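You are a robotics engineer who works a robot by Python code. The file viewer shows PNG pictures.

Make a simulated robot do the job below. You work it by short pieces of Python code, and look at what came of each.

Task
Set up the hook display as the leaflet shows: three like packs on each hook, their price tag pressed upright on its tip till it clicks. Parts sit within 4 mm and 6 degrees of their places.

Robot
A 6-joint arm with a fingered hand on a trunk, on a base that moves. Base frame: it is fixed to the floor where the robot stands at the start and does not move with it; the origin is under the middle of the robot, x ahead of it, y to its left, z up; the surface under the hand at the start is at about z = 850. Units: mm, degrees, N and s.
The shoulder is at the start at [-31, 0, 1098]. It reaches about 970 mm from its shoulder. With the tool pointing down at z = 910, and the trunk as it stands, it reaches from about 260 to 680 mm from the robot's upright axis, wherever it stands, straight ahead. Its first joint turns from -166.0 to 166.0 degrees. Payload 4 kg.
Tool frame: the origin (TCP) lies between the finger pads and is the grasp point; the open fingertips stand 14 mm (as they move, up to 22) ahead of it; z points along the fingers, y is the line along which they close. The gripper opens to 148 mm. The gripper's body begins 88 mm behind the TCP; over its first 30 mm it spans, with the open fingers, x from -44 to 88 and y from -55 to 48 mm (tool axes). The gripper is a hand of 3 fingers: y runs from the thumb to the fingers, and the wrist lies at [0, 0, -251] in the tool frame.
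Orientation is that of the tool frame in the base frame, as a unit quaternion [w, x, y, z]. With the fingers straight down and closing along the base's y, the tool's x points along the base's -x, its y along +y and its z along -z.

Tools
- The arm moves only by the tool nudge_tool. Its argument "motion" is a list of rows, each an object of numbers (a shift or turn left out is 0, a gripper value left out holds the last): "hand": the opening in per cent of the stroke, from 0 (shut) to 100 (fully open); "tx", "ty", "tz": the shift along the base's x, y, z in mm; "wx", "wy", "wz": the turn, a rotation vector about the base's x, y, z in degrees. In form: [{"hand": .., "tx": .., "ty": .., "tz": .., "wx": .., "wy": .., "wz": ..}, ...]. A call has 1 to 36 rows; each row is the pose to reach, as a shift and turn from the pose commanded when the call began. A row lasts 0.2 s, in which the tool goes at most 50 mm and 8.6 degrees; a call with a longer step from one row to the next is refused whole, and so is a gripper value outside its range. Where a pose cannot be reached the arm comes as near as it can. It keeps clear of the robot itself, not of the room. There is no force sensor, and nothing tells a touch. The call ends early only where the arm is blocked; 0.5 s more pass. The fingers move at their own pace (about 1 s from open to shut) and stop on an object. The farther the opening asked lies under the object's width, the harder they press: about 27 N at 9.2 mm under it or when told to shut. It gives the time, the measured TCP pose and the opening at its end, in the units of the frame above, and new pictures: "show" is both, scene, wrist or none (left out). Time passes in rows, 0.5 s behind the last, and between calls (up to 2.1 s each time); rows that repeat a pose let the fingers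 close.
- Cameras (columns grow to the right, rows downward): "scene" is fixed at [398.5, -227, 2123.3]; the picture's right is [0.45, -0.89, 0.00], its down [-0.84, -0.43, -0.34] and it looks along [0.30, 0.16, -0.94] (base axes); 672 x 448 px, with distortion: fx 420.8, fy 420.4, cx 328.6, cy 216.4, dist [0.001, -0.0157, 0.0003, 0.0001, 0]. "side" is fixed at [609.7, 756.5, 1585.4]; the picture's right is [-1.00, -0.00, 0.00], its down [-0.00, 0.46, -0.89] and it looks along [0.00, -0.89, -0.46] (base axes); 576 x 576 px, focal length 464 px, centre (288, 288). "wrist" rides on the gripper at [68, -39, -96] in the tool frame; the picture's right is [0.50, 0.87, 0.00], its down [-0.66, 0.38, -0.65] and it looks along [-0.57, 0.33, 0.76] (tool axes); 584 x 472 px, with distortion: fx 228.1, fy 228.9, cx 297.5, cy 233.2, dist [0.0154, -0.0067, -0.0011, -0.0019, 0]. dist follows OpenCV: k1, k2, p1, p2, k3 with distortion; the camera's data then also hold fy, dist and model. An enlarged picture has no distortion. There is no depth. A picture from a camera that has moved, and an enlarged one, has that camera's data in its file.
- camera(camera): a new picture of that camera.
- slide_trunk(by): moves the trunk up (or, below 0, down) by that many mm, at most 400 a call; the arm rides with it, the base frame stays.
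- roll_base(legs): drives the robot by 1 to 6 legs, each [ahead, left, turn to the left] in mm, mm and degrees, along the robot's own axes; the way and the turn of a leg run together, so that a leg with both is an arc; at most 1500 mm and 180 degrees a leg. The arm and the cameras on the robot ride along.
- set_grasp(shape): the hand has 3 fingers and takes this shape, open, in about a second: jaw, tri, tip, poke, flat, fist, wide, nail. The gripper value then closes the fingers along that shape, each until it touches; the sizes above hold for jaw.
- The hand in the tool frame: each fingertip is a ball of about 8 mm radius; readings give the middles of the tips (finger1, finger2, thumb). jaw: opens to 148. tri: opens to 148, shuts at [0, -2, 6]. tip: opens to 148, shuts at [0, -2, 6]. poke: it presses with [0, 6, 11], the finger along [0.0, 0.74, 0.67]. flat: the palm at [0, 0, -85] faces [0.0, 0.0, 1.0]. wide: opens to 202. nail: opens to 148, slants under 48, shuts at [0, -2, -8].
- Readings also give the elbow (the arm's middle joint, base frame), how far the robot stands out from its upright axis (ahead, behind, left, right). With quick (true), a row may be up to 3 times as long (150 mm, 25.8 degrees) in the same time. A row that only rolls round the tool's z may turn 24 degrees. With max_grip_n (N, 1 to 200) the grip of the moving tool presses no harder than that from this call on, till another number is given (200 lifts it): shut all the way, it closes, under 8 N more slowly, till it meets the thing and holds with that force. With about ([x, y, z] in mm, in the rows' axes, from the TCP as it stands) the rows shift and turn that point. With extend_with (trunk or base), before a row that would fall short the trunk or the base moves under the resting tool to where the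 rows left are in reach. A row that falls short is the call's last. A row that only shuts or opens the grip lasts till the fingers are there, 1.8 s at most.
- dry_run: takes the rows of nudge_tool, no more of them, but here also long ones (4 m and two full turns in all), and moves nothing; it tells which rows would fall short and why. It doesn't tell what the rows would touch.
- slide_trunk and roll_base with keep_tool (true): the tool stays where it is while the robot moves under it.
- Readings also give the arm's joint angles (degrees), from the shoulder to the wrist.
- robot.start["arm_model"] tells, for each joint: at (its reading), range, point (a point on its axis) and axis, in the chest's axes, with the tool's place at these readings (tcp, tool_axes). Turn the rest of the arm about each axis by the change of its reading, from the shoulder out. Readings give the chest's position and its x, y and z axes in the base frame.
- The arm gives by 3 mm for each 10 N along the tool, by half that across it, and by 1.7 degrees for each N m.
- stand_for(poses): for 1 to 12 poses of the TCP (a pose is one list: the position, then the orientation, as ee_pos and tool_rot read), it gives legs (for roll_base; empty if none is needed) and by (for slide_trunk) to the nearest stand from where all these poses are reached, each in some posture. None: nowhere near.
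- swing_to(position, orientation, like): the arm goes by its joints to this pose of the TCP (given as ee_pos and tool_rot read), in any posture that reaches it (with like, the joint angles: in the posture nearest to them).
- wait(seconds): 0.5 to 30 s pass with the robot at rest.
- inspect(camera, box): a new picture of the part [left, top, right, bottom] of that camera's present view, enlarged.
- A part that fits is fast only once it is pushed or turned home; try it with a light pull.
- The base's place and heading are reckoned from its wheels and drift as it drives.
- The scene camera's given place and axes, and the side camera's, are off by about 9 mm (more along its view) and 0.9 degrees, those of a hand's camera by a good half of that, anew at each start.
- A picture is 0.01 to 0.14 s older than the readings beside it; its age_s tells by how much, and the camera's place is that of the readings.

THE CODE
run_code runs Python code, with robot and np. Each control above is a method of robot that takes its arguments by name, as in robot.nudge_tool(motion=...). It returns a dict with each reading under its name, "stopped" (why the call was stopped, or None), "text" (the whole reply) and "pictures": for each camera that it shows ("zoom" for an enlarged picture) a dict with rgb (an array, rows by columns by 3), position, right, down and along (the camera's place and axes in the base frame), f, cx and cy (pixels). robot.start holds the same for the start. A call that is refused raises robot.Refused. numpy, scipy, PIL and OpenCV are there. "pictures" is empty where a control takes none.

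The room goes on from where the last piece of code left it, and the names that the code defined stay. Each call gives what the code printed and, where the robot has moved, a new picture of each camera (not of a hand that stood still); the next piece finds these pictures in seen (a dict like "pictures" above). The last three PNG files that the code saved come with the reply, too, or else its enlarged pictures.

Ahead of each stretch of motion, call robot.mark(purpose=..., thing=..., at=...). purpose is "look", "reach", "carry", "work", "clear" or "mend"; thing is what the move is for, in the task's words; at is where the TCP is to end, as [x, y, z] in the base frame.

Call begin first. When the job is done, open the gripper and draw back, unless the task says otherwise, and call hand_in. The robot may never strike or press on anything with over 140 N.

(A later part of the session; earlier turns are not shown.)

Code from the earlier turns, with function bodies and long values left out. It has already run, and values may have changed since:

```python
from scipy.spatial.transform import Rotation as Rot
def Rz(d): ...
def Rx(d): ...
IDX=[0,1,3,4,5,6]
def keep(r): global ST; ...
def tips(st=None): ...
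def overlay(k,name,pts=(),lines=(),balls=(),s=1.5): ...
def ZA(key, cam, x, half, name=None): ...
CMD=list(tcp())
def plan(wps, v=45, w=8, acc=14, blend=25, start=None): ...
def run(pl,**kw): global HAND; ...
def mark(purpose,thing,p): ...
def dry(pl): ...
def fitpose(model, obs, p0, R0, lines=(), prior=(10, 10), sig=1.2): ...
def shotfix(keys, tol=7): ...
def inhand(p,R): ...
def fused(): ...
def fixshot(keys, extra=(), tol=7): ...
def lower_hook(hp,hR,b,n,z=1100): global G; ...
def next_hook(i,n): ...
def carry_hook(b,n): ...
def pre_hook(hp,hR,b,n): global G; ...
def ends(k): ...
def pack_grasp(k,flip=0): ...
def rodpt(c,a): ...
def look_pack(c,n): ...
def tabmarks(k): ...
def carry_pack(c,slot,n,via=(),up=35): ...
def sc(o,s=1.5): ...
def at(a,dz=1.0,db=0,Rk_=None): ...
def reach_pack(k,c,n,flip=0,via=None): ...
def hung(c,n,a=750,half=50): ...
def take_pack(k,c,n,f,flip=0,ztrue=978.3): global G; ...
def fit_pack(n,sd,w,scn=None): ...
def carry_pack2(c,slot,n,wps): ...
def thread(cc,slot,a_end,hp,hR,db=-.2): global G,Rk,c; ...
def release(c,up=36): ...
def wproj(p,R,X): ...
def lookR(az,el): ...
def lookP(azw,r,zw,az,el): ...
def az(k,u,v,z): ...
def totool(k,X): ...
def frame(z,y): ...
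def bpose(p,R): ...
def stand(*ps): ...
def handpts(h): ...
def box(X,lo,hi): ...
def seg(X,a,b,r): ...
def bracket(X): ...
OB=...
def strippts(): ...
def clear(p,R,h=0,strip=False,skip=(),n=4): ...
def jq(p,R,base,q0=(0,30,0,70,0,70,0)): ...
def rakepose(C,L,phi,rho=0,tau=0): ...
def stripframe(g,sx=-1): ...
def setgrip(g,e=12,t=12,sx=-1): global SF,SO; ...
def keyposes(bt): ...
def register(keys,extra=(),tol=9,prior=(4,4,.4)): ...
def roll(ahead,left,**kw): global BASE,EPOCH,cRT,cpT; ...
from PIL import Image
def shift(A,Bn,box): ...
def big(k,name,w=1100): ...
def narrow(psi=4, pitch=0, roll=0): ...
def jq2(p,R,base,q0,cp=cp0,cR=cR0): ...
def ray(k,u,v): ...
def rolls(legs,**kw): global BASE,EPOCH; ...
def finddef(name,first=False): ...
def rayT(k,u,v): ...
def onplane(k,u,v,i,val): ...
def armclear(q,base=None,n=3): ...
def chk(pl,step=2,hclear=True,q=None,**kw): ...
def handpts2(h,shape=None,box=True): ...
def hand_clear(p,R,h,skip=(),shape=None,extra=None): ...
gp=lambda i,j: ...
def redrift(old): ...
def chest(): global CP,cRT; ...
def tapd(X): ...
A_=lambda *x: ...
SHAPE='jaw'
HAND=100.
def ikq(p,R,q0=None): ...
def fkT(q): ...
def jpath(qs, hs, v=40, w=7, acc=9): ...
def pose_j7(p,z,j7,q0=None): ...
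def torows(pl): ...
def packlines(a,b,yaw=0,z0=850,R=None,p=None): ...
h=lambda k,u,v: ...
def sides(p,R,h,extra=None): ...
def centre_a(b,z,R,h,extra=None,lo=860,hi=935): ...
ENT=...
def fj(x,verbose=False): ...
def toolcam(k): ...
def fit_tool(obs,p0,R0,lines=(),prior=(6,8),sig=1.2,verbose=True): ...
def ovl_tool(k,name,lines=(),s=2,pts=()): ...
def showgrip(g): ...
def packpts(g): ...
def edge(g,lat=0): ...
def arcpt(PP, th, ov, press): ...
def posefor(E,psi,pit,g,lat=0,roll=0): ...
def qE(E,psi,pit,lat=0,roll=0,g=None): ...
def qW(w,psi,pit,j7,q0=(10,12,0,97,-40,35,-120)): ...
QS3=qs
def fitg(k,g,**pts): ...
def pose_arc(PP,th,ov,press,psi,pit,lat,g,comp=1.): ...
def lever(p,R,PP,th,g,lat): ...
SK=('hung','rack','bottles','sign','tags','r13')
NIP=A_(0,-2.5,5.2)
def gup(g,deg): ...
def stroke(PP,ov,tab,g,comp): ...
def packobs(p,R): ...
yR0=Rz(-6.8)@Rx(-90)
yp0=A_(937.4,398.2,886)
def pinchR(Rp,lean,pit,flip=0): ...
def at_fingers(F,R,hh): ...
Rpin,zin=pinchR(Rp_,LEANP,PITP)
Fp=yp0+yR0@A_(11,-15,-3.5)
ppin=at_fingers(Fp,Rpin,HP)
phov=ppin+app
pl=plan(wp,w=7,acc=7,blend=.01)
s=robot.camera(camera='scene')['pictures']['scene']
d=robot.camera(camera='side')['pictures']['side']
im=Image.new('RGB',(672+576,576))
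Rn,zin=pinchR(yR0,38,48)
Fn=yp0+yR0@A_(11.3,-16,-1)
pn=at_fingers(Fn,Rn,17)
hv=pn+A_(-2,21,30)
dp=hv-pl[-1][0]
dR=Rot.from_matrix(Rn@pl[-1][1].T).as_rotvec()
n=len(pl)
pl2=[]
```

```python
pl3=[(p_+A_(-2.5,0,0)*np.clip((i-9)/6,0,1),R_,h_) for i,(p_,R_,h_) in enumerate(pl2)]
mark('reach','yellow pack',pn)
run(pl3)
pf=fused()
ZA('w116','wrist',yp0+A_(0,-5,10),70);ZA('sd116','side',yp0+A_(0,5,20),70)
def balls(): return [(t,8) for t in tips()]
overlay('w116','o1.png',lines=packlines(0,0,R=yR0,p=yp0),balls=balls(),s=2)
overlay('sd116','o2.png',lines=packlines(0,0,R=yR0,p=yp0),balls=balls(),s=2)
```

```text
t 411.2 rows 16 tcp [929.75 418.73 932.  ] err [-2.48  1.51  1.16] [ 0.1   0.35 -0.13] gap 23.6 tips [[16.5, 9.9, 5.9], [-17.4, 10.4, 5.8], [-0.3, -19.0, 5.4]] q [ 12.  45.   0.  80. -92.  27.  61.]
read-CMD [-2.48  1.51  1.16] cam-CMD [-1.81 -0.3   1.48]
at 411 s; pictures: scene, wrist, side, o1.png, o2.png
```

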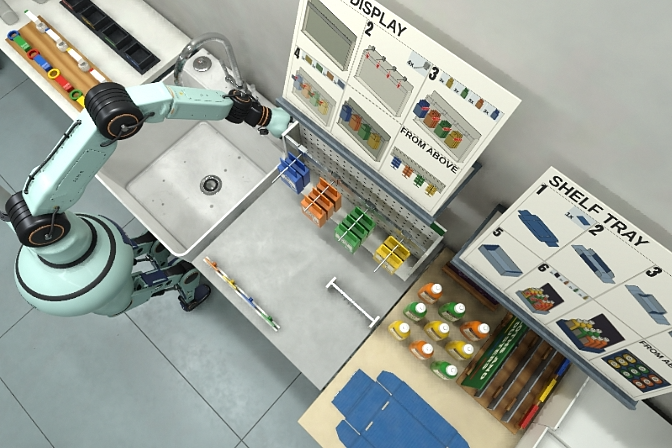

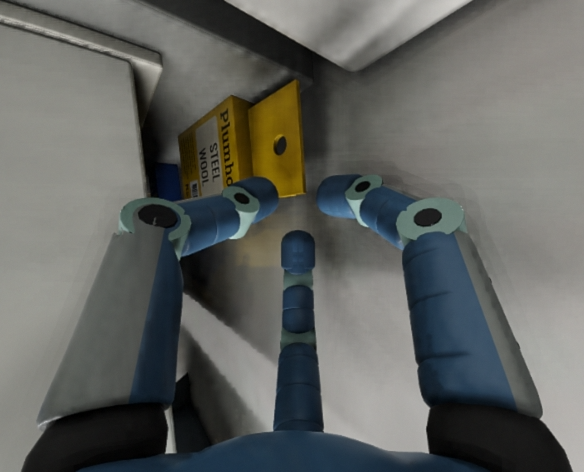

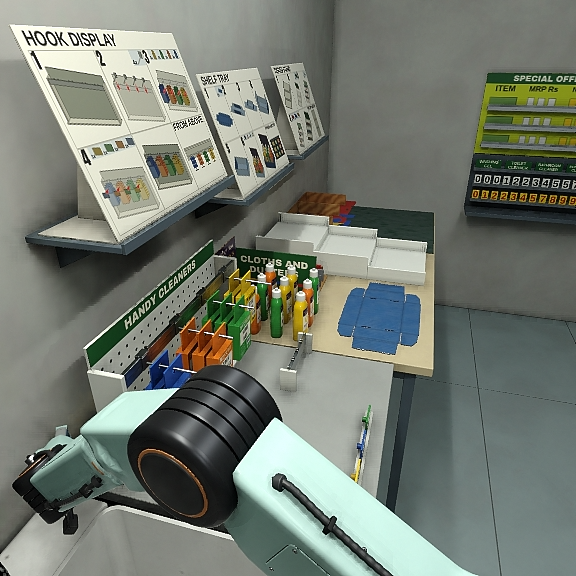

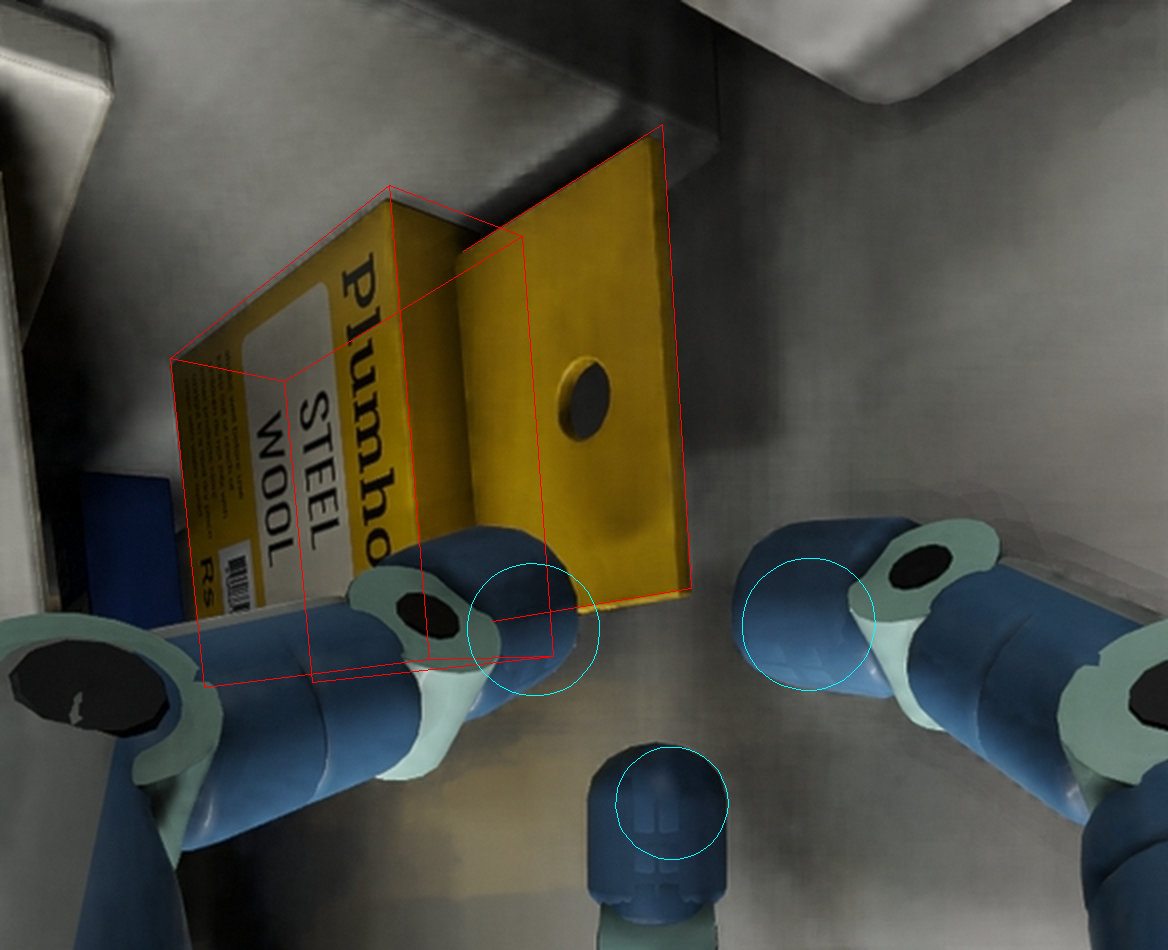

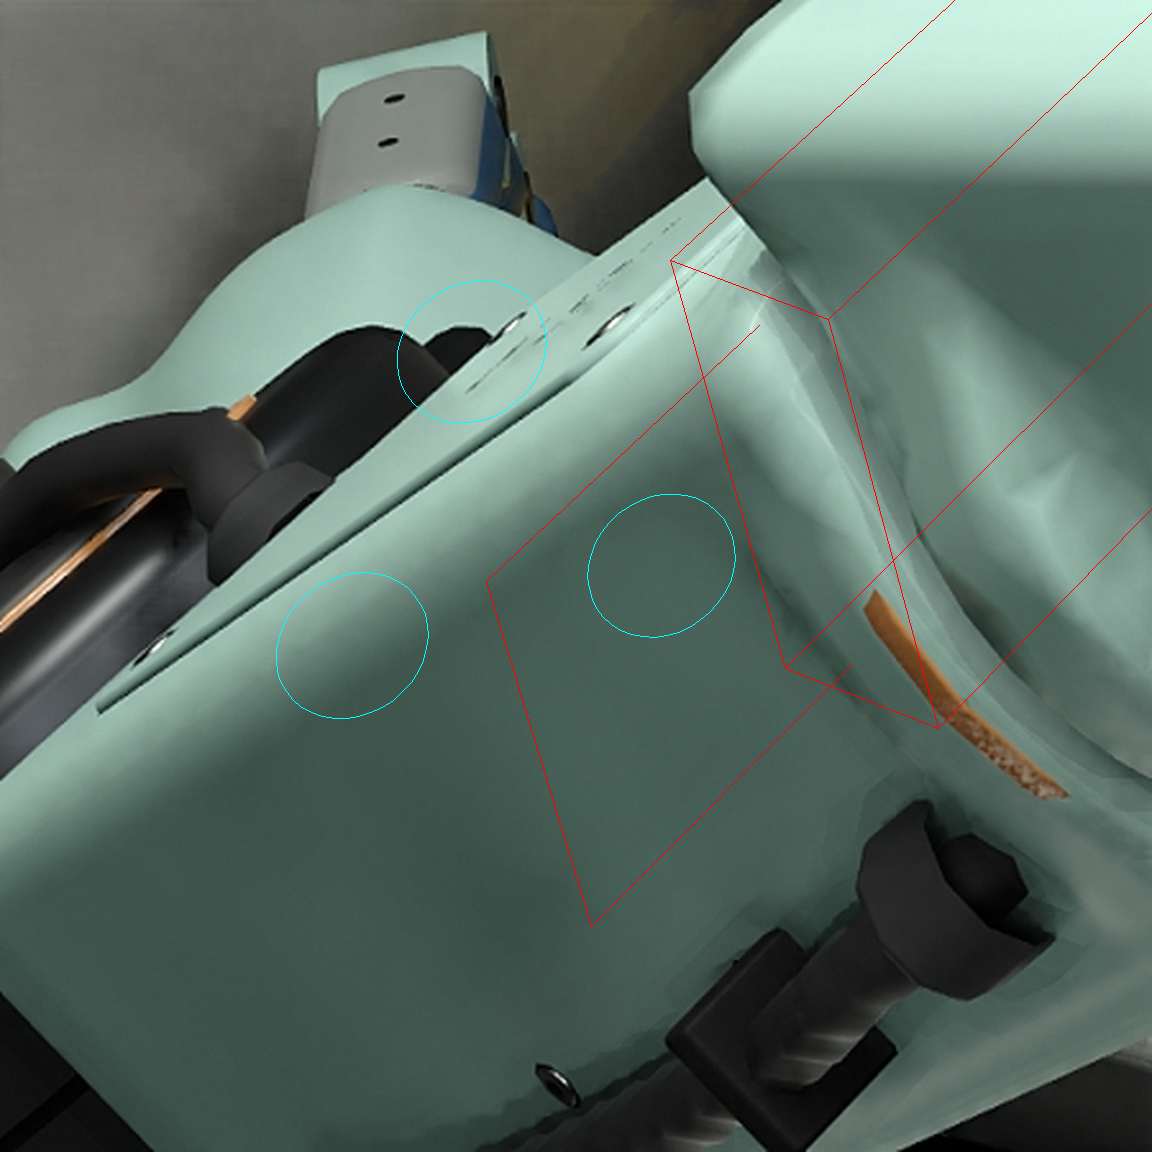

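```python
M={'e1':(-1.5,29.6,15.6),'e2':(1.5,29.6,15.6),'e3':(-1.5,-29.6,15.6),'e4':(1.5,-29.6,15.6),'b1':(-12.7,35.7,-28.3),'b2':(-12.7,35.7,-118),'ho':(-1.5,0,0),'r':(-1.5,29.6,-28.3)}
O={'e1':(650,139),'e2':(663,137),'e3':(677,597),'e4':(690,595),'b1':(389,200),'b2':(173,361),'ho':(584,398),'r':(456,257)}
yp1,yR1=fitpose(M,{k:[h('w116',*v)] for k,v in O.items()},yp0,yR0,prior=(3,1.0))
print(yp1+yR1@A_(0,-29.6,15.6),yp0+yR0@A_(0,-29.6,15.6))
overlay('w116','o1.png',lines=packlines(0,0,R=yR1,p=yp1)+[[A_(958.7,407,850),A_(958.7,200,850)],[A_(958.7,407,850),A_(800,407,850)],[A_(871.2,385,856),A_(871.2,385,1100)]],s=2)
```

```text
fit [938.29 395.78 886.46] rot [-89.54   5.26  -5.29] rms 1.27155028391637 sd [0.67 0.85 0.32 0.29 0.51 0.33]
[940.09 411.1  916.15] [939.25 413.69 915.6 ]
at 411 s; pictures: o1.png
```

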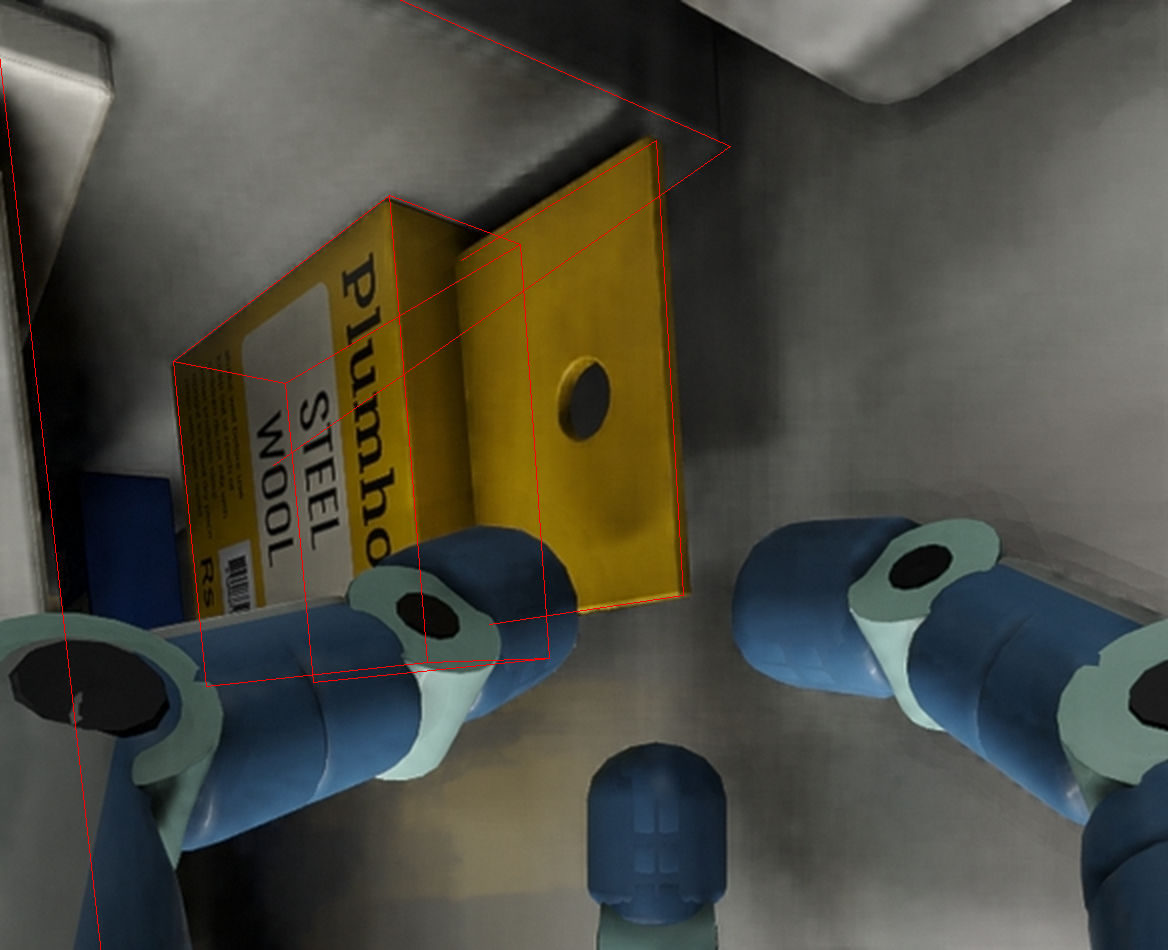

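```python
yR1=Rz(-6.8)@Rx(-90);yp1=A_(938.3,396.0,886)
OB['yel']=packobs(yp1,yR1)
Rn,zin=pinchR(yR1,38,48);Fn=yp1+yR1@A_(10.4,-15.5,-1.5);pn=at_fingers(Fn,Rn,17)
pl=plan([(pn+A_(0.3,12,17),Rn,17),(pn,Rn,17,6)],v=10,acc=5,blend=6)
chk(pl,1,skip=SK)
run(pl)
pf=fused()
ZA('w117','wrist',yp1+A_(0,-10,10),60)
overlay('w117','o1.png',lines=packlines(0,0,R=yR1,p=yp1),balls=balls(),s=2)
```

```text
0 [933. 415. 928.] [ 12  46  80 -93  27  62] 0.0 [(75.1, 'tap', 'fore'), (113.7, 'wall', 'wrist')] [(3.7, 'wall', 'f1'), (6.8, 'wall', 'f2')]
1 [935. 410. 922.] [ 12  47  79 -94  26  62] 0.0 [(78.2, 'tap', 'fore'), (111.6, 'wall', 'wrist')] [(1.6, 'wall', 'f1'), (4.5, 'yel', 'f1')]
2 [937. 405. 917.] [ 13  48  78 -94  26  63] 0.0 [(81.1, 'tap', 'fore'), (110.2, 'wall', 'wrist')] [(0.2, 'wall', 'f1'), (2.0, 'yel', 'f1')]
3 [937. 402. 912.] [ 13  48  77 -95  26  63] 0.0 [(83.4, 'tap', 'fore'), (109.9, 'wall', 'wrist')] [(-0.0, 'wall', 'f1'), (0.6, 'yel', 'f1')]
4 [937. 399. 908.] [ 13  49  77 -96  26  64] 0.0 [(85.7, 'tap', 'fore'), (109.9, 'wall', 'wrist')] [(-0.0, 'yel', 'f1'), (0.1, 'wall', 'f1')]
5 [937. 395. 903.] [ 13  49  77 -97  25  65] 0.0 [(88.1, 'tap', 'fore'), (109.9, 'wall', 'wrist')] [(-0.9, 'yel', 'f1'), (0.0, 'yel', 'f2')]
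6 [937. 394. 900.] [ 14  50  77 -97  25  65] 0.0 [(89.4, 'tap', 'fore'), (109.9, 'wall', 'wrist')] [(-1.0, 'yel', 'f1'), (-0.8, 'yel', 'f2')]
t 412.9 rows 7 tcp [936.4  391.73 900.2 ] err [-0.28 -1.9  -0.14] [ 0.19  0.29 -0.08] gap 23.6 tips [[16.5, 9.9, 5.9], [-17.4, 10.4, 5.8], [-0.3, -19.0, 5.4]] q [ 14.  50.   0.  77. -96.  25.  64.]
read-CMD [-0.28 -1.9  -0.14] cam-CMD [ 0.11 -0.74 -0.38]
at 413 s; pictures: scene, wrist, side, o1.png
```

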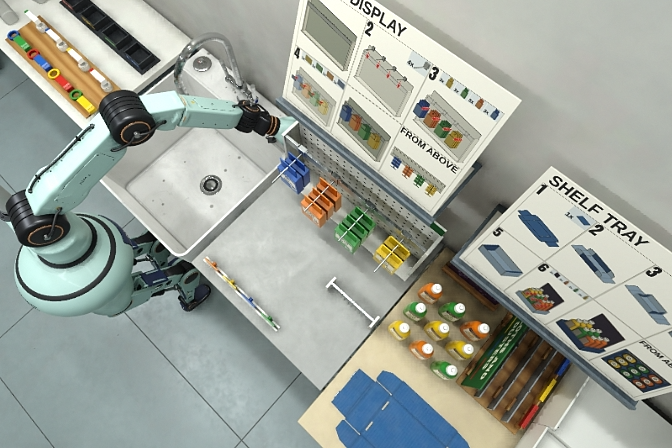

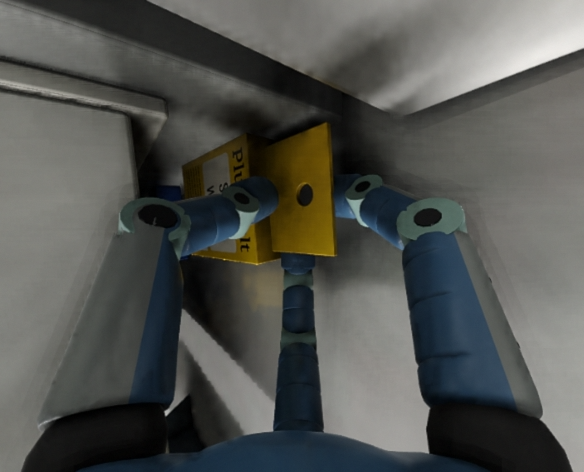

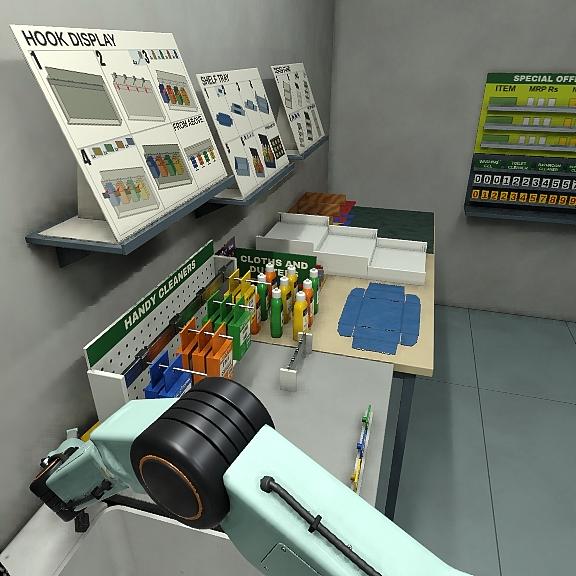

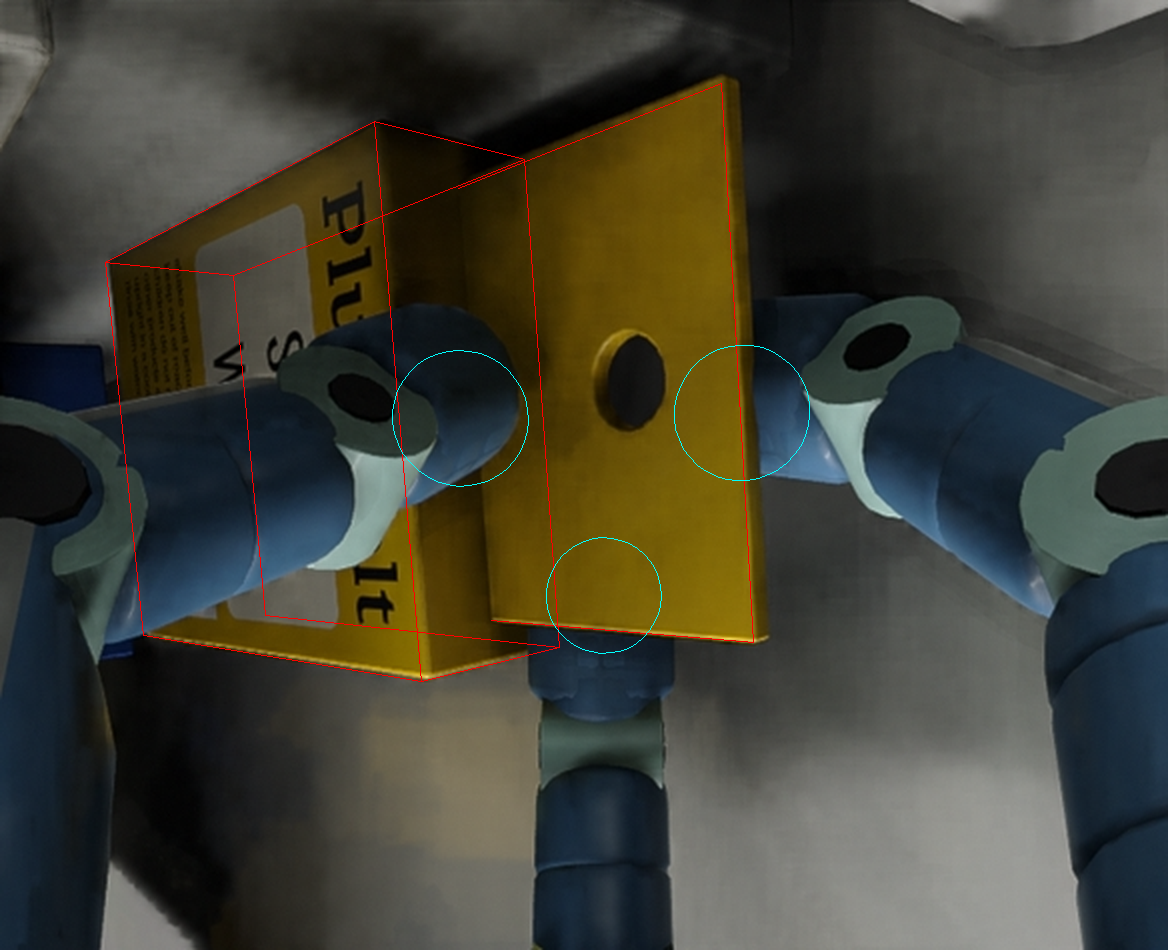

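```python
for n in ['armclear','centre_a']:
    for x in finddef(n)[-1:]: print(x[0]);print(x[1])
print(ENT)
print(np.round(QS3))
piv=yp1+yR1@A_(0,0,-86);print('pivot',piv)
qN=np.array(QS3[-1],float)
for yaw in (8,12,15,18,21):
  for db in (0,-15,-30):
    Rp=Rz(yaw)@Rx(-90);pp=piv+A_(0,db,0)+Rp@A_(0,0,86)
    nip=pp+Rp@A_(0,-21,7.6);R_=narrow(yaw,7);p_=nip-R_@NIP
    q,e=ikq(p_,R_,qN)
    far=pp+Rp@A_(12.9,0,-118)
    print(yaw,db,np.round(p_),'far',np.round(far[0]),np.round(q[IDX]).astype(int),round(e,1),armclear(q,n=3),hand_clear(p_,R_,12,skip=SK+('yel',))[:3])
```

```text
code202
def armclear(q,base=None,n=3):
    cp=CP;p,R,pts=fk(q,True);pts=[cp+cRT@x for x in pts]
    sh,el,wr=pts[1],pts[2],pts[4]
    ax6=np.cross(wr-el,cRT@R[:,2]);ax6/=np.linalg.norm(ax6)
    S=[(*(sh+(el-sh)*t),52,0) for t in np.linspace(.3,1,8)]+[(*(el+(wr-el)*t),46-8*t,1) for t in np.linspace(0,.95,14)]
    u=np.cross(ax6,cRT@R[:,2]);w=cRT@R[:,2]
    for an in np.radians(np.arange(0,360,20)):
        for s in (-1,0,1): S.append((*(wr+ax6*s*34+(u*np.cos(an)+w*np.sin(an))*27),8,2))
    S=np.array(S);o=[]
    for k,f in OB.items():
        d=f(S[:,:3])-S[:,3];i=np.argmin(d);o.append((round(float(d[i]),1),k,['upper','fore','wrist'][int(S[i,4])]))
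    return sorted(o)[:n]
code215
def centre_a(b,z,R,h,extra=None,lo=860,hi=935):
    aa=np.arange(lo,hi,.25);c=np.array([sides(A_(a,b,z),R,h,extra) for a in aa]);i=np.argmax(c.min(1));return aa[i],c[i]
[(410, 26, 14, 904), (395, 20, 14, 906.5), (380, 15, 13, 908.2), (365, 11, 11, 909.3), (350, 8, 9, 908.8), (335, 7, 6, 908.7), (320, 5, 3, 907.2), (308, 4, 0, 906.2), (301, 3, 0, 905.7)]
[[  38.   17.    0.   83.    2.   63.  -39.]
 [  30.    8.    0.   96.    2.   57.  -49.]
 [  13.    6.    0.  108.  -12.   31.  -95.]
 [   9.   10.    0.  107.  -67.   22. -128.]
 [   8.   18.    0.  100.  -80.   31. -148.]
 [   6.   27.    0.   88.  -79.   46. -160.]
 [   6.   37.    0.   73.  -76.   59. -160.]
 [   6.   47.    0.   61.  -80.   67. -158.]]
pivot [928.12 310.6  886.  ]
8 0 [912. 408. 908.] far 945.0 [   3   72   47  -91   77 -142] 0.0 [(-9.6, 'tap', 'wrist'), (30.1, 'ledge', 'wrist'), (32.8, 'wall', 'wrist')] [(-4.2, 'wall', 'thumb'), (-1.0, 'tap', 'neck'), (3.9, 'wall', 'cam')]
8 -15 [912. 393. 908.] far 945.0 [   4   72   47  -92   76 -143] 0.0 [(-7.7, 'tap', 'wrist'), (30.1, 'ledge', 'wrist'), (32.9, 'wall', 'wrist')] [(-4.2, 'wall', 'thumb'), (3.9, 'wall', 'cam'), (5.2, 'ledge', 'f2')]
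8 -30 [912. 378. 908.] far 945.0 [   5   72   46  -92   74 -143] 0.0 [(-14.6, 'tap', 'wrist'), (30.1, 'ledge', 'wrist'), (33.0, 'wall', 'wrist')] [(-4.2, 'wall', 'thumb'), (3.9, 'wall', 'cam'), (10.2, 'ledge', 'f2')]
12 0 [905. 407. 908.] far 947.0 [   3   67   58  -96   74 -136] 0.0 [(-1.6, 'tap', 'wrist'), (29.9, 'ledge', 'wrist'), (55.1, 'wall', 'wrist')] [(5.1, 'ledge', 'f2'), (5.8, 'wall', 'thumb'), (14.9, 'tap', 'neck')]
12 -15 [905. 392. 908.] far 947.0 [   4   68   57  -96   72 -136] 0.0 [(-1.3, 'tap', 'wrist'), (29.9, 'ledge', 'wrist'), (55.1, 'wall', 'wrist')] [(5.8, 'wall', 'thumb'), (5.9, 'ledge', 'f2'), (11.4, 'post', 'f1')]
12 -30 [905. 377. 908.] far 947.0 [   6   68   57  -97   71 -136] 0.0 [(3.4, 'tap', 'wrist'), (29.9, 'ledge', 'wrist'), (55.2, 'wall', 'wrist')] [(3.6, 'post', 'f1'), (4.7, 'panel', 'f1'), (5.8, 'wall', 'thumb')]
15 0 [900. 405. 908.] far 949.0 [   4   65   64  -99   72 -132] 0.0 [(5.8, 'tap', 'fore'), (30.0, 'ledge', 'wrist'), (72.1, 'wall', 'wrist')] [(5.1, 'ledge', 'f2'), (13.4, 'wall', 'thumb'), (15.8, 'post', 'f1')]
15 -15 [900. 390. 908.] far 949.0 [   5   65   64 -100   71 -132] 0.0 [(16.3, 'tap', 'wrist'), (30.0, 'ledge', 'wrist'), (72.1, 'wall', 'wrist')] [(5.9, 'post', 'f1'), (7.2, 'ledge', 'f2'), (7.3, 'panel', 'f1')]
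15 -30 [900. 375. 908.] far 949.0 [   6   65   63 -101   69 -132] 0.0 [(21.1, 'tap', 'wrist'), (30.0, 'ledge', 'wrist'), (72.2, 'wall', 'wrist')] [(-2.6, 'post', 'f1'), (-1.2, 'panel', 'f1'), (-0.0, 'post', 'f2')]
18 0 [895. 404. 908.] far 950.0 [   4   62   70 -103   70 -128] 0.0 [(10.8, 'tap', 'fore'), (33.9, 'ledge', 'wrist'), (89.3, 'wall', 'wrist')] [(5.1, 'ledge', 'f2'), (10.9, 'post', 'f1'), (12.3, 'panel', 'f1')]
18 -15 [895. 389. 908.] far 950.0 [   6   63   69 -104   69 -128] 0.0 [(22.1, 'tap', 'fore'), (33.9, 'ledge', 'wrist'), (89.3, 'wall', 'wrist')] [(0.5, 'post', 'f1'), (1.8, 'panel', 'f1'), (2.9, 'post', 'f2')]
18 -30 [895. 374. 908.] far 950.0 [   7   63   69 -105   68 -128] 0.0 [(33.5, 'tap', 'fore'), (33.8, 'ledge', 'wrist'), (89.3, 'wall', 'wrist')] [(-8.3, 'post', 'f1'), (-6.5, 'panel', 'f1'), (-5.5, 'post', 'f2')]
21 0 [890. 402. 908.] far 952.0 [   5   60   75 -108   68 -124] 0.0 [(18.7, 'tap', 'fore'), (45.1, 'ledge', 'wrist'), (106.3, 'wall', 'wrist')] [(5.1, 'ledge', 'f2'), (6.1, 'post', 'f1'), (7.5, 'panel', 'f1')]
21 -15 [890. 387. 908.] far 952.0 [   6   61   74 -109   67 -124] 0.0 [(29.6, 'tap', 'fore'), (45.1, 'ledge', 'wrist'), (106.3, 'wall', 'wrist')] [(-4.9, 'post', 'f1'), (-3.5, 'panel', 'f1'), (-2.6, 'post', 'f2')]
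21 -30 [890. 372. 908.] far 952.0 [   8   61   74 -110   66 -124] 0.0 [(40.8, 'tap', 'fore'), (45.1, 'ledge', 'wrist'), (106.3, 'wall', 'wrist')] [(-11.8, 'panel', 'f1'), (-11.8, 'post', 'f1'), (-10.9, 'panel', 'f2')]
at 413 s; pictures: none, as the robot has not moved
```

```python
def ypose(yaw,db=0):
    Rp=Rz(yaw)@Rx(-90);return piv+A_(0,db,0)+Rp@A_(0,0,86),Rp
W=[]
for yaw,lean in [(-3,35),(2,31),(7,27),(12,23),(16,20)]:
    pp,Rp=ypose(yaw);R_,_=pinchR(Rp,lean,48);W.append((at_fingers(pp+Rp@A_(9.5,-14.5,-1.5),R_,17),R_,17))
pl=plan(W,v=7,w=4,acc=4,blend=3)
chk(pl,1,skip=SK+('yel',))
pp,Rp=ypose(16);p_,R_,_=pl[-1];r=8+.73*17
print([np.round(Rp.T@(p_+R_@A_(r*np.cos(np.radians(an)),r*np.sin(np.radians(an)),6)-pp),1) for an in (30,150,270)])
```

```text
0 [934. 394. 900.] [ 14  49  77 -96  25  63] 0.0 [(91.1, 'tap', 'fore'), (112.2, 'wall', 'wrist')] [(3.2, 'wall', 'f1'), (5.6, 'wall', 'f2')]
1 [928. 395. 900.] [ 14  48  78 -94  23  59] 0.0 [(94.9, 'tap', 'fore'), (109.2, 'post', 'wrist')] [(2.9, 'post', 'thumb'), (4.7, 'panel', 'thumb')]
2 [922. 395. 900.] [ 15  47  79 -91  22  53] 0.0 [(99.4, 'tap', 'fore'), (103.1, 'post', 'wrist')] [(-0.4, 'post', 'thumb'), (1.3, 'panel', 'thumb')]
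3 [916. 395. 901.] [ 15  46  80 -87  20  46] 0.0 [(97.8, 'post', 'wrist'), (103.7, 'tap', 'fore')] [(-3.7, 'post', 'thumb'), (-2.1, 'panel', 'thumb')]
4 [910. 394. 901.] [ 16  46  81 -83  20  40] 0.0 [(93.3, 'post', 'wrist'), (107.8, 'tap', 'fore')] [(-7.2, 'post', 'thumb'), (-5.4, 'panel', 'thumb')]
5 [905. 393. 902.] [ 16  45  81 -80  19  34] 0.0 [(90.0, 'post', 'wrist'), (111.5, 'tap', 'fore')] [(-10.7, 'post', 'thumb'), (-8.7, 'panel', 'thumb')]
6 [902. 393. 902.] [ 16  45  82 -79  19  31] 0.0 [(88.5, 'post', 'wrist'), (112.5, 'panel', 'wrist')] [(-11.7, 'post', 'thumb'), (-9.7, 'panel', 'thumb')]
[array([ 9.5, -2.7, 11.6]), array([  9.5, -26.3, -14.6]), array([-19.3,  -6.7,  -8.5])]
at 413 s; pictures: none, as the robot has not moved
```

```python
for yaw in (-6.8,-3,2,7,12,16):
    pp,Rp=ypose(yaw);o=[]
    for pit in (48,40):
      best=None
      for lean in range(-16,42,2):
        R_,_=pinchR(Rp,lean,pit);hh=13;p_=at_fingers(pp+Rp@A_(9.5,-14.5,-1.5),R_,hh)
        c=hand_clear(p_,R_,hh,skip=SK+('yel',))[0]
        if best is None or c[0]>best[0][0]: best=(c,lean,np.round(p_))
      o.append((pit,best))
    print(yaw,o)
```

```text
-6.8 [(48, ((1.3, 'wall', 'f1'), 32, array([937., 395., 901.]))), (40, ((1.5, 'wall', 'f1'), 32, array([937., 395., 901.])))]
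-3 [(48, ((7.6, 'wall', 'f1'), 28, array([932., 396., 901.]))), (40, ((7.7, 'wall', 'f1'), 28, array([932., 396., 901.])))]
2 [(48, ((11.7, 'post', 'thumb'), 16, array([925., 397., 903.]))), (40, ((12.7, 'wall', 'f2'), 16, array([925., 398., 903.])))]
7 [(48, ((9.1, 'post', 'thumb'), 8, array([917., 398., 904.]))), (40, ((10.0, 'post', 'thumb'), 8, array([917., 398., 904.])))]
12 [(48, ((5.9, 'post', 'thumb'), 0, array([910., 397., 905.]))), (40, ((7.2, 'post', 'thumb'), 0, array([910., 398., 904.])))]
16 [(48, ((3.3, 'post', 'thumb'), -6, array([905., 397., 906.]))), (40, ((5.3, 'post', 'thumb'), -8, array([905., 398., 905.])))]
at 413 s; pictures: none, as the robot has not moved
```

```python
W=[]
for yaw,lean,pit,zz,hh in [(-3,30,47,-1,13),(2,18,44,1,13),(7,9,42,2.5,13),(11,3,40,3.5,13),(14.5,-1,39,4,13)]:
    pp,Rp=ypose(yaw);R_,_=pinchR(Rp,lean,pit);W.append((at_fingers(pp+Rp@A_(9.5,-14,zz),R_,hh),R_,hh))
pl=plan(W,v=7,w=5,acc=4,blend=3);pl=[(p_,R_,13.) for p_,R_,_ in pl]
chk(pl,1,skip=SK+('yel',))
pp,Rp=ypose(14.5);p_,R_,_=pl[-1];r=8+.73*13
print([np.round(Rp.T@(p_+R_@A_(r*np.cos(np.radians(an)),r*np.sin(np.radians(an)),6)-pp),1) for an in (30,150,270)],hand_clear(p_,R_,13,skip=SK+('yel',))[:6])
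```

```text
0 [935. 394. 900.] [ 13  50  76 -91  26  58] 0.0 [(86.8, 'tap', 'fore'), (105.8, 'wall', 'wrist')] [(3.6, 'wall', 'f1'), (5.7, 'wall', 'f2')]
1 [931. 396. 901.] [ 13  50  73 -79  29  45] 0.0 [(81.4, 'tap', 'fore'), (97.0, 'wall', 'wrist')] [(7.6, 'wall', 'f1'), (8.8, 'wall', 'f2')]
2 [928. 398. 901.] [ 12  51  70 -71  34  36] 0.0 [(72.4, 'tap', 'fore'), (85.6, 'wall', 'wrist')] [(11.5, 'wall', 'f1'), (11.7, 'post', 'thumb')]
3 [924. 400. 902.] [ 11  53  66 -66  39  28] 0.0 [(63.9, 'tap', 'fore'), (73.6, 'wall', 'wrist')] [(13.0, 'post', 'thumb'), (13.5, 'wall', 'f2')]
4 [919. 401. 903.] [ 10  54  63 -62  44  23] 0.0 [(56.3, 'tap', 'fore'), (63.8, 'wall', 'wrist')] [(12.6, 'post', 'thumb'), (14.2, 'panel', 'thumb')]
5 [913. 402. 903.] [  9  55  60 -61  49  19] 0.0 [(47.7, 'tap', 'wrist'), (56.1, 'wall', 'wrist')] [(11.5, 'post', 'thumb'), (13.3, 'panel', 'thumb')]
6 [908. 403. 904.] [  8  56  60 -62  52  17] 0.0 [(41.5, 'tap', 'wrist'), (53.6, 'wall', 'wrist')] [(9.4, 'post', 'thumb'), (11.1, 'panel', 'thumb')]
7 [905. 403. 904.] [  8  56  60 -63  53  17] 0.0 [(40.1, 'tap', 'wrist'), (53.8, 'wall', 'wrist')] [(8.1, 'post', 'thumb'), (9.9, 'panel', 'thumb')]
[array([ 9.5, -2.2, 13.5]), array([  9.5, -25.8,  -5.5]), array([-16.7, -14.3,   4.4])] [(8.1, 'post', 'thumb'), (9.9, 'panel', 'thumb'), (16.2, 'wall', 'palm'), (21.2, 'wall', 'f2'), (23.8, 'ledge', 'f1'), (29.8, 'bench', 'f1')]
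at 413 s; pictures: none, as the robot has not moved
```

```python
mark('work','yellow pack',pl[-1][0])
run(pl)
pf=fused()
ZA('w118','wrist',pp+A_(10,-20,10),70)
overlay('w118','o1.png',lines=packlines(0,0,R=Rp,p=pp),balls=balls(),s=2)
```

```text
t 414.8 rows 8 tcp [902.73 403.18 902.3 ] err [-2.49  0.6  -1.57] [ 0.16 -0.02 -0.12] gap 19.3 tips [[15.9, 9.3, 5.4], [-14.9, 9.6, 5.6], [0.3, -16.8, 5.4]] q [  8.  55.   0.  61. -63.  53.  17.]
read-CMD [-2.49  0.6  -1.57] cam-CMD [ 0.08  0.04 -1.62]
at 415 s; pictures: scene, wrist, side, o1.png
```

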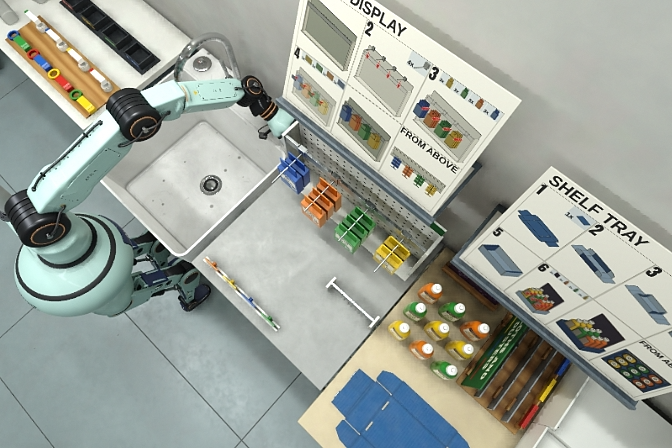

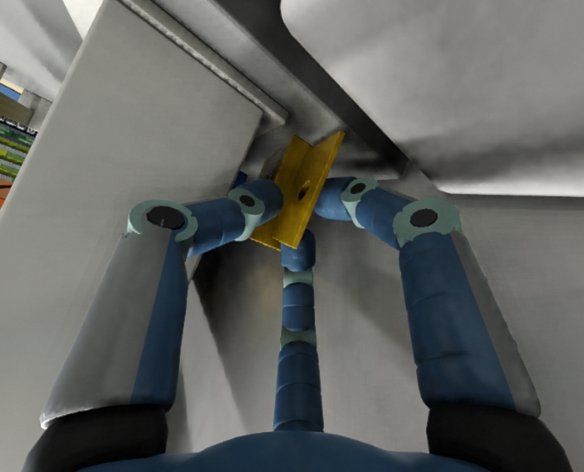

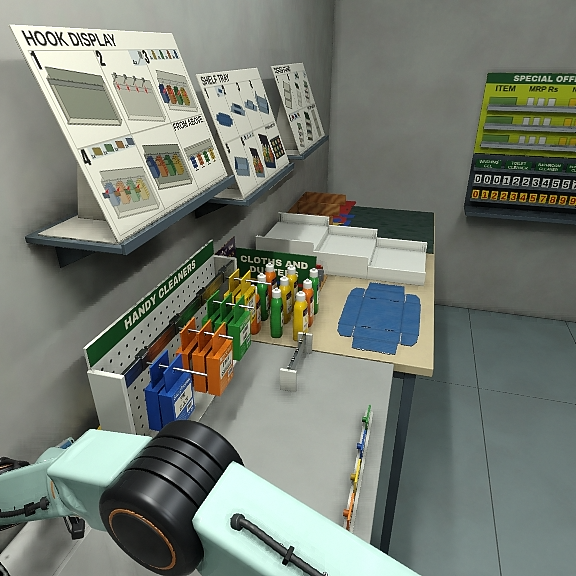

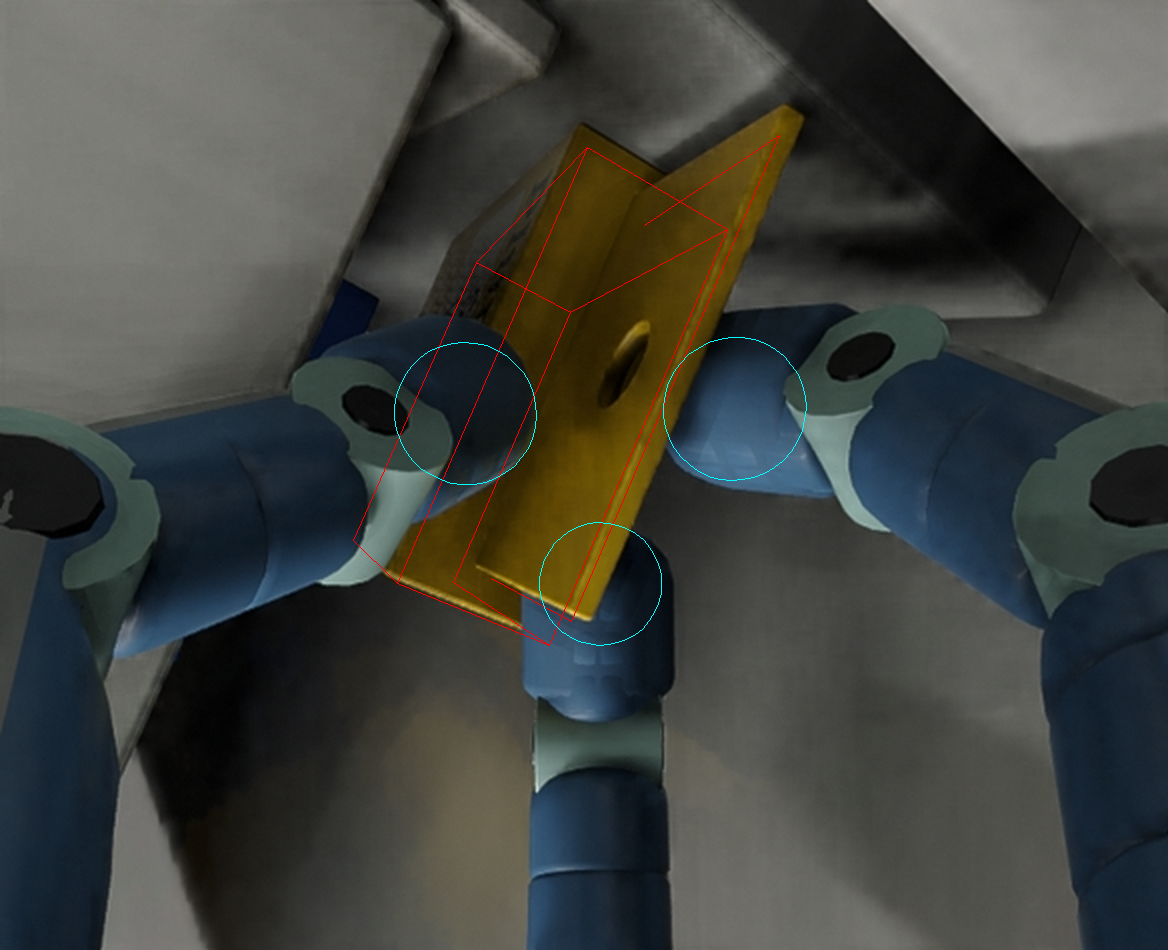

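```python
M['r2']=(-1.5,-29.6,-28.3);M['b3']=(-12.7,-35.7,-28.3)
O={'e1':(786,104),'e2':(804,116),'e3':(580,617),'e4':(596,618),'b1':(582,123),'b2':(452,243),'ho':(623,366),'r':(640,190),'r2':(478,567),'b3':(385,572)}
yp2,yR2=fitpose(M,{k:[h('w118',*v)] for k,v in O.items()},pp,Rp,prior=(8,4))
def ypr(R): 
    z=R[:,2];return np.degrees(np.arctan2(-z[0],z[1])),np.degrees(np.arcsin(z[2])),np.degrees(np.arcsin(R[2,0]))
print(ypr(yR2),yp2+yR2@A_(0,-29.6,15.6),yp2+yR2@A_(12.7,35.7,-118))
overlay('w118','o1.png',lines=packlines(0,0,R=yR2,p=yp2)+[[A_(958.7,407,850),A_(958.7,200,850)],[A_(958.7,407,850),A_(850,407,850)],[A_(871.2,385,856),A_(871.2,385,950)]],s=2)
print(finddef('OB') if False else '')
import re
```

```text
fit [904.26 397.67 884.9 ] rot [-90.    -8.94   9.58] rms 1.9459768719080766 sd [0.33 0.56 0.25 0.24 0.36 0.26]
(np.float64(11.785432694299805), np.float64(-0.3003054424391284), np.float64(-0.442449788878994)) [901.27 413.14 914.42] [940.56 284.51 849.72]
at 415 s; pictures: o1.png
```

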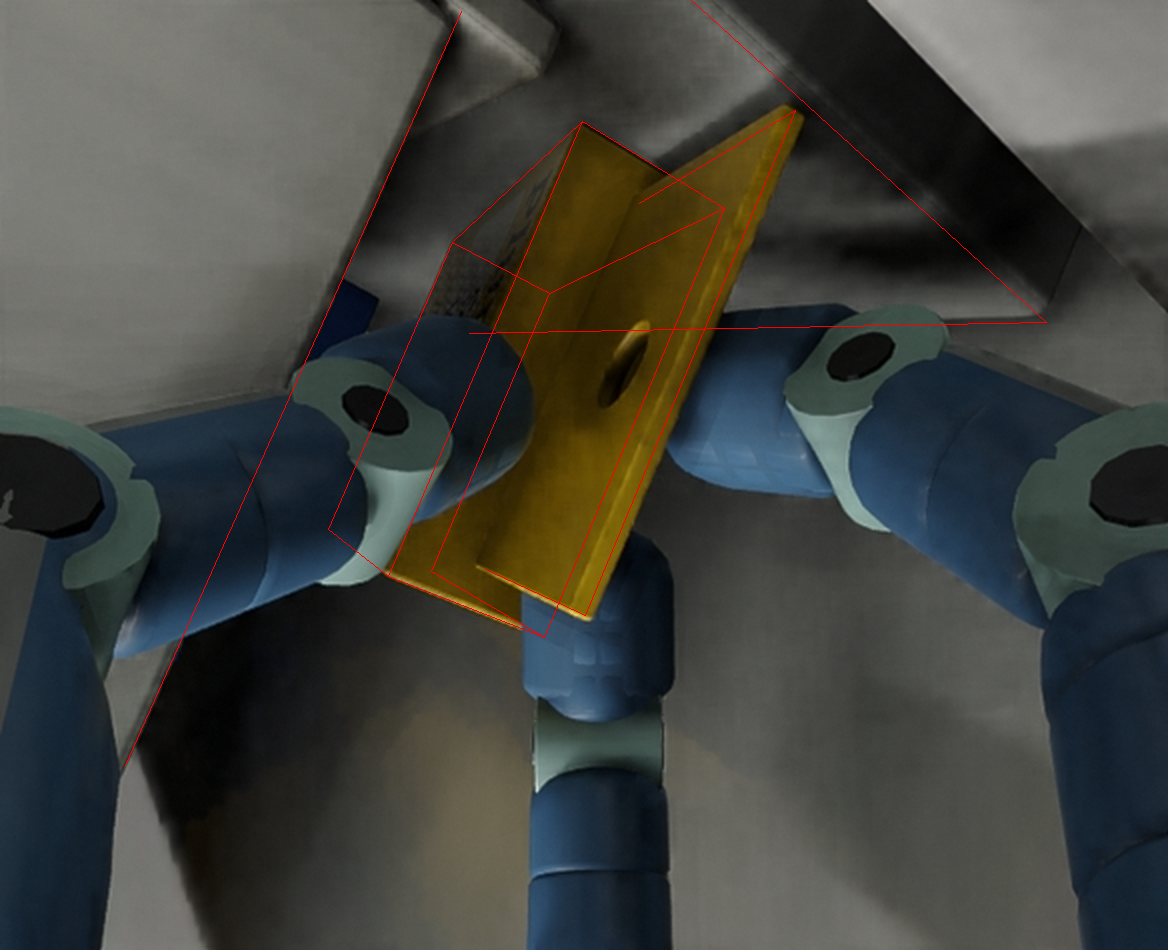

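```python
import linecache
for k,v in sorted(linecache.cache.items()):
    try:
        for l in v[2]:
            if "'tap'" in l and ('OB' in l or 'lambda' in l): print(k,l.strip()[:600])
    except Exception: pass
yp2=A_(905.2,397.9,886);yR2=Rz(12)@Rx(-90);OB['yel']=packobs(yp2,yR2)
for psi in (14,16,18,20,22):
  for pit in (6,8,10):
    nip=yp2+yR2@A_(0,-21,7.6);R_=narrow(psi,pit);p_=nip-R_@NIP
    q,e=ikq(p_,R_,qN)
    print(psi,pit,np.round(p_),np.round(q[IDX]).astype(int),round(e,1),armclear(q,n=2),hand_clear(p_,R_,12,skip=SK+('yel',))[:3])
```

```text
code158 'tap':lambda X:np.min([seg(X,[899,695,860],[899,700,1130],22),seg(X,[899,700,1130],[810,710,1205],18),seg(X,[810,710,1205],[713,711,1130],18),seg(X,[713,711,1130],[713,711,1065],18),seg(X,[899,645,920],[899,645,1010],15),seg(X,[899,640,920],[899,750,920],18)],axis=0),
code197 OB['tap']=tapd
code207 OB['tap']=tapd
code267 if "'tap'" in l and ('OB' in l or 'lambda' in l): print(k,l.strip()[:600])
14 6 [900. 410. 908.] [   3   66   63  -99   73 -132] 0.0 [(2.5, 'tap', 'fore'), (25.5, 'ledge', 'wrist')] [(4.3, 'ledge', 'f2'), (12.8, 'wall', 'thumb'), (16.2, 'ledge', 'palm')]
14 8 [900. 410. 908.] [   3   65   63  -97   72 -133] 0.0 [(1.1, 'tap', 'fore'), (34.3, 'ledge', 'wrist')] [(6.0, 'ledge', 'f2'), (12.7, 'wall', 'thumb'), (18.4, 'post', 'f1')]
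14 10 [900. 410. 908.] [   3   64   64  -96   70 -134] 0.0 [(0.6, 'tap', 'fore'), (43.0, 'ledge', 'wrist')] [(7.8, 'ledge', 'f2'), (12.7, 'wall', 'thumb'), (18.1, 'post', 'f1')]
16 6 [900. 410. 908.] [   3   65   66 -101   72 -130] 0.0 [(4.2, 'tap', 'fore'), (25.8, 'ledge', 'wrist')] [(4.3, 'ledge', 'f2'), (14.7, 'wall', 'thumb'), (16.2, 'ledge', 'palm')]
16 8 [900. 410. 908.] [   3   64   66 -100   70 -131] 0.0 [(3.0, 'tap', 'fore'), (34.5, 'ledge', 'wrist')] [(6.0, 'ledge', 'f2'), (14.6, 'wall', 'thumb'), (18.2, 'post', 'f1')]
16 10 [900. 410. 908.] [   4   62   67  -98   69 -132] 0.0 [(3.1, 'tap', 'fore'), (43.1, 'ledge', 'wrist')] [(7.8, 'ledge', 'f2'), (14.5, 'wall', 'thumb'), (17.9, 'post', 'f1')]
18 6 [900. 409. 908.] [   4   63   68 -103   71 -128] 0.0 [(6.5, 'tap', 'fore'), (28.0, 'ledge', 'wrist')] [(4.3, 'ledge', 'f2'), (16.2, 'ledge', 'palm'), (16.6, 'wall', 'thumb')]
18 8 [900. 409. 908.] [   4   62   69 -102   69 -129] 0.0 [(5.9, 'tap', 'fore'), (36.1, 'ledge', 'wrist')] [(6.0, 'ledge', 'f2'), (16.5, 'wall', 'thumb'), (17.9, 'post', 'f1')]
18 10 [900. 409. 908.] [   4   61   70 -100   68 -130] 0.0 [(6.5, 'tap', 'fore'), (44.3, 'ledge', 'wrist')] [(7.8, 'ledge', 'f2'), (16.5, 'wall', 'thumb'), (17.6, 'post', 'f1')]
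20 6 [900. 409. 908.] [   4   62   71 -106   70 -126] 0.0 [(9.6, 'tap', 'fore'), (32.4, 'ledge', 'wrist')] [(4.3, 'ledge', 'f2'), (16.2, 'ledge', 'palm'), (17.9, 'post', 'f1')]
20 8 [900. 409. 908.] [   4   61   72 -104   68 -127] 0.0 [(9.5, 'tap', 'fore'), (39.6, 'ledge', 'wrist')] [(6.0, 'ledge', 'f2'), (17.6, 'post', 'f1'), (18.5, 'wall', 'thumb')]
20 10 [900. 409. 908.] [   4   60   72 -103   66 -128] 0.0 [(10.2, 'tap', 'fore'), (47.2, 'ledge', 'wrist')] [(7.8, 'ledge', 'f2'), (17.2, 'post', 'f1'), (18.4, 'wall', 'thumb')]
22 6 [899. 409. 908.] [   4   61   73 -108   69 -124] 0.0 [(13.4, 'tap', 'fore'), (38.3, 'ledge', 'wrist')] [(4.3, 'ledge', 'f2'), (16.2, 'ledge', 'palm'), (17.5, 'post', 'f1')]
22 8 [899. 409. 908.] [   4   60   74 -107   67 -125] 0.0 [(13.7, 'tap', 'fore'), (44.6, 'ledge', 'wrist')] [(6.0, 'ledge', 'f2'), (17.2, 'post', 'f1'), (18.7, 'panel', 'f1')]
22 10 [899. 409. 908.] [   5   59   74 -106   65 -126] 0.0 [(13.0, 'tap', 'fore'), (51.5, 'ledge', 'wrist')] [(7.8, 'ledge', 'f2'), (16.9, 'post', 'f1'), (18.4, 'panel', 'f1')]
at 415 s; pictures: none, as the robot has not moved
```

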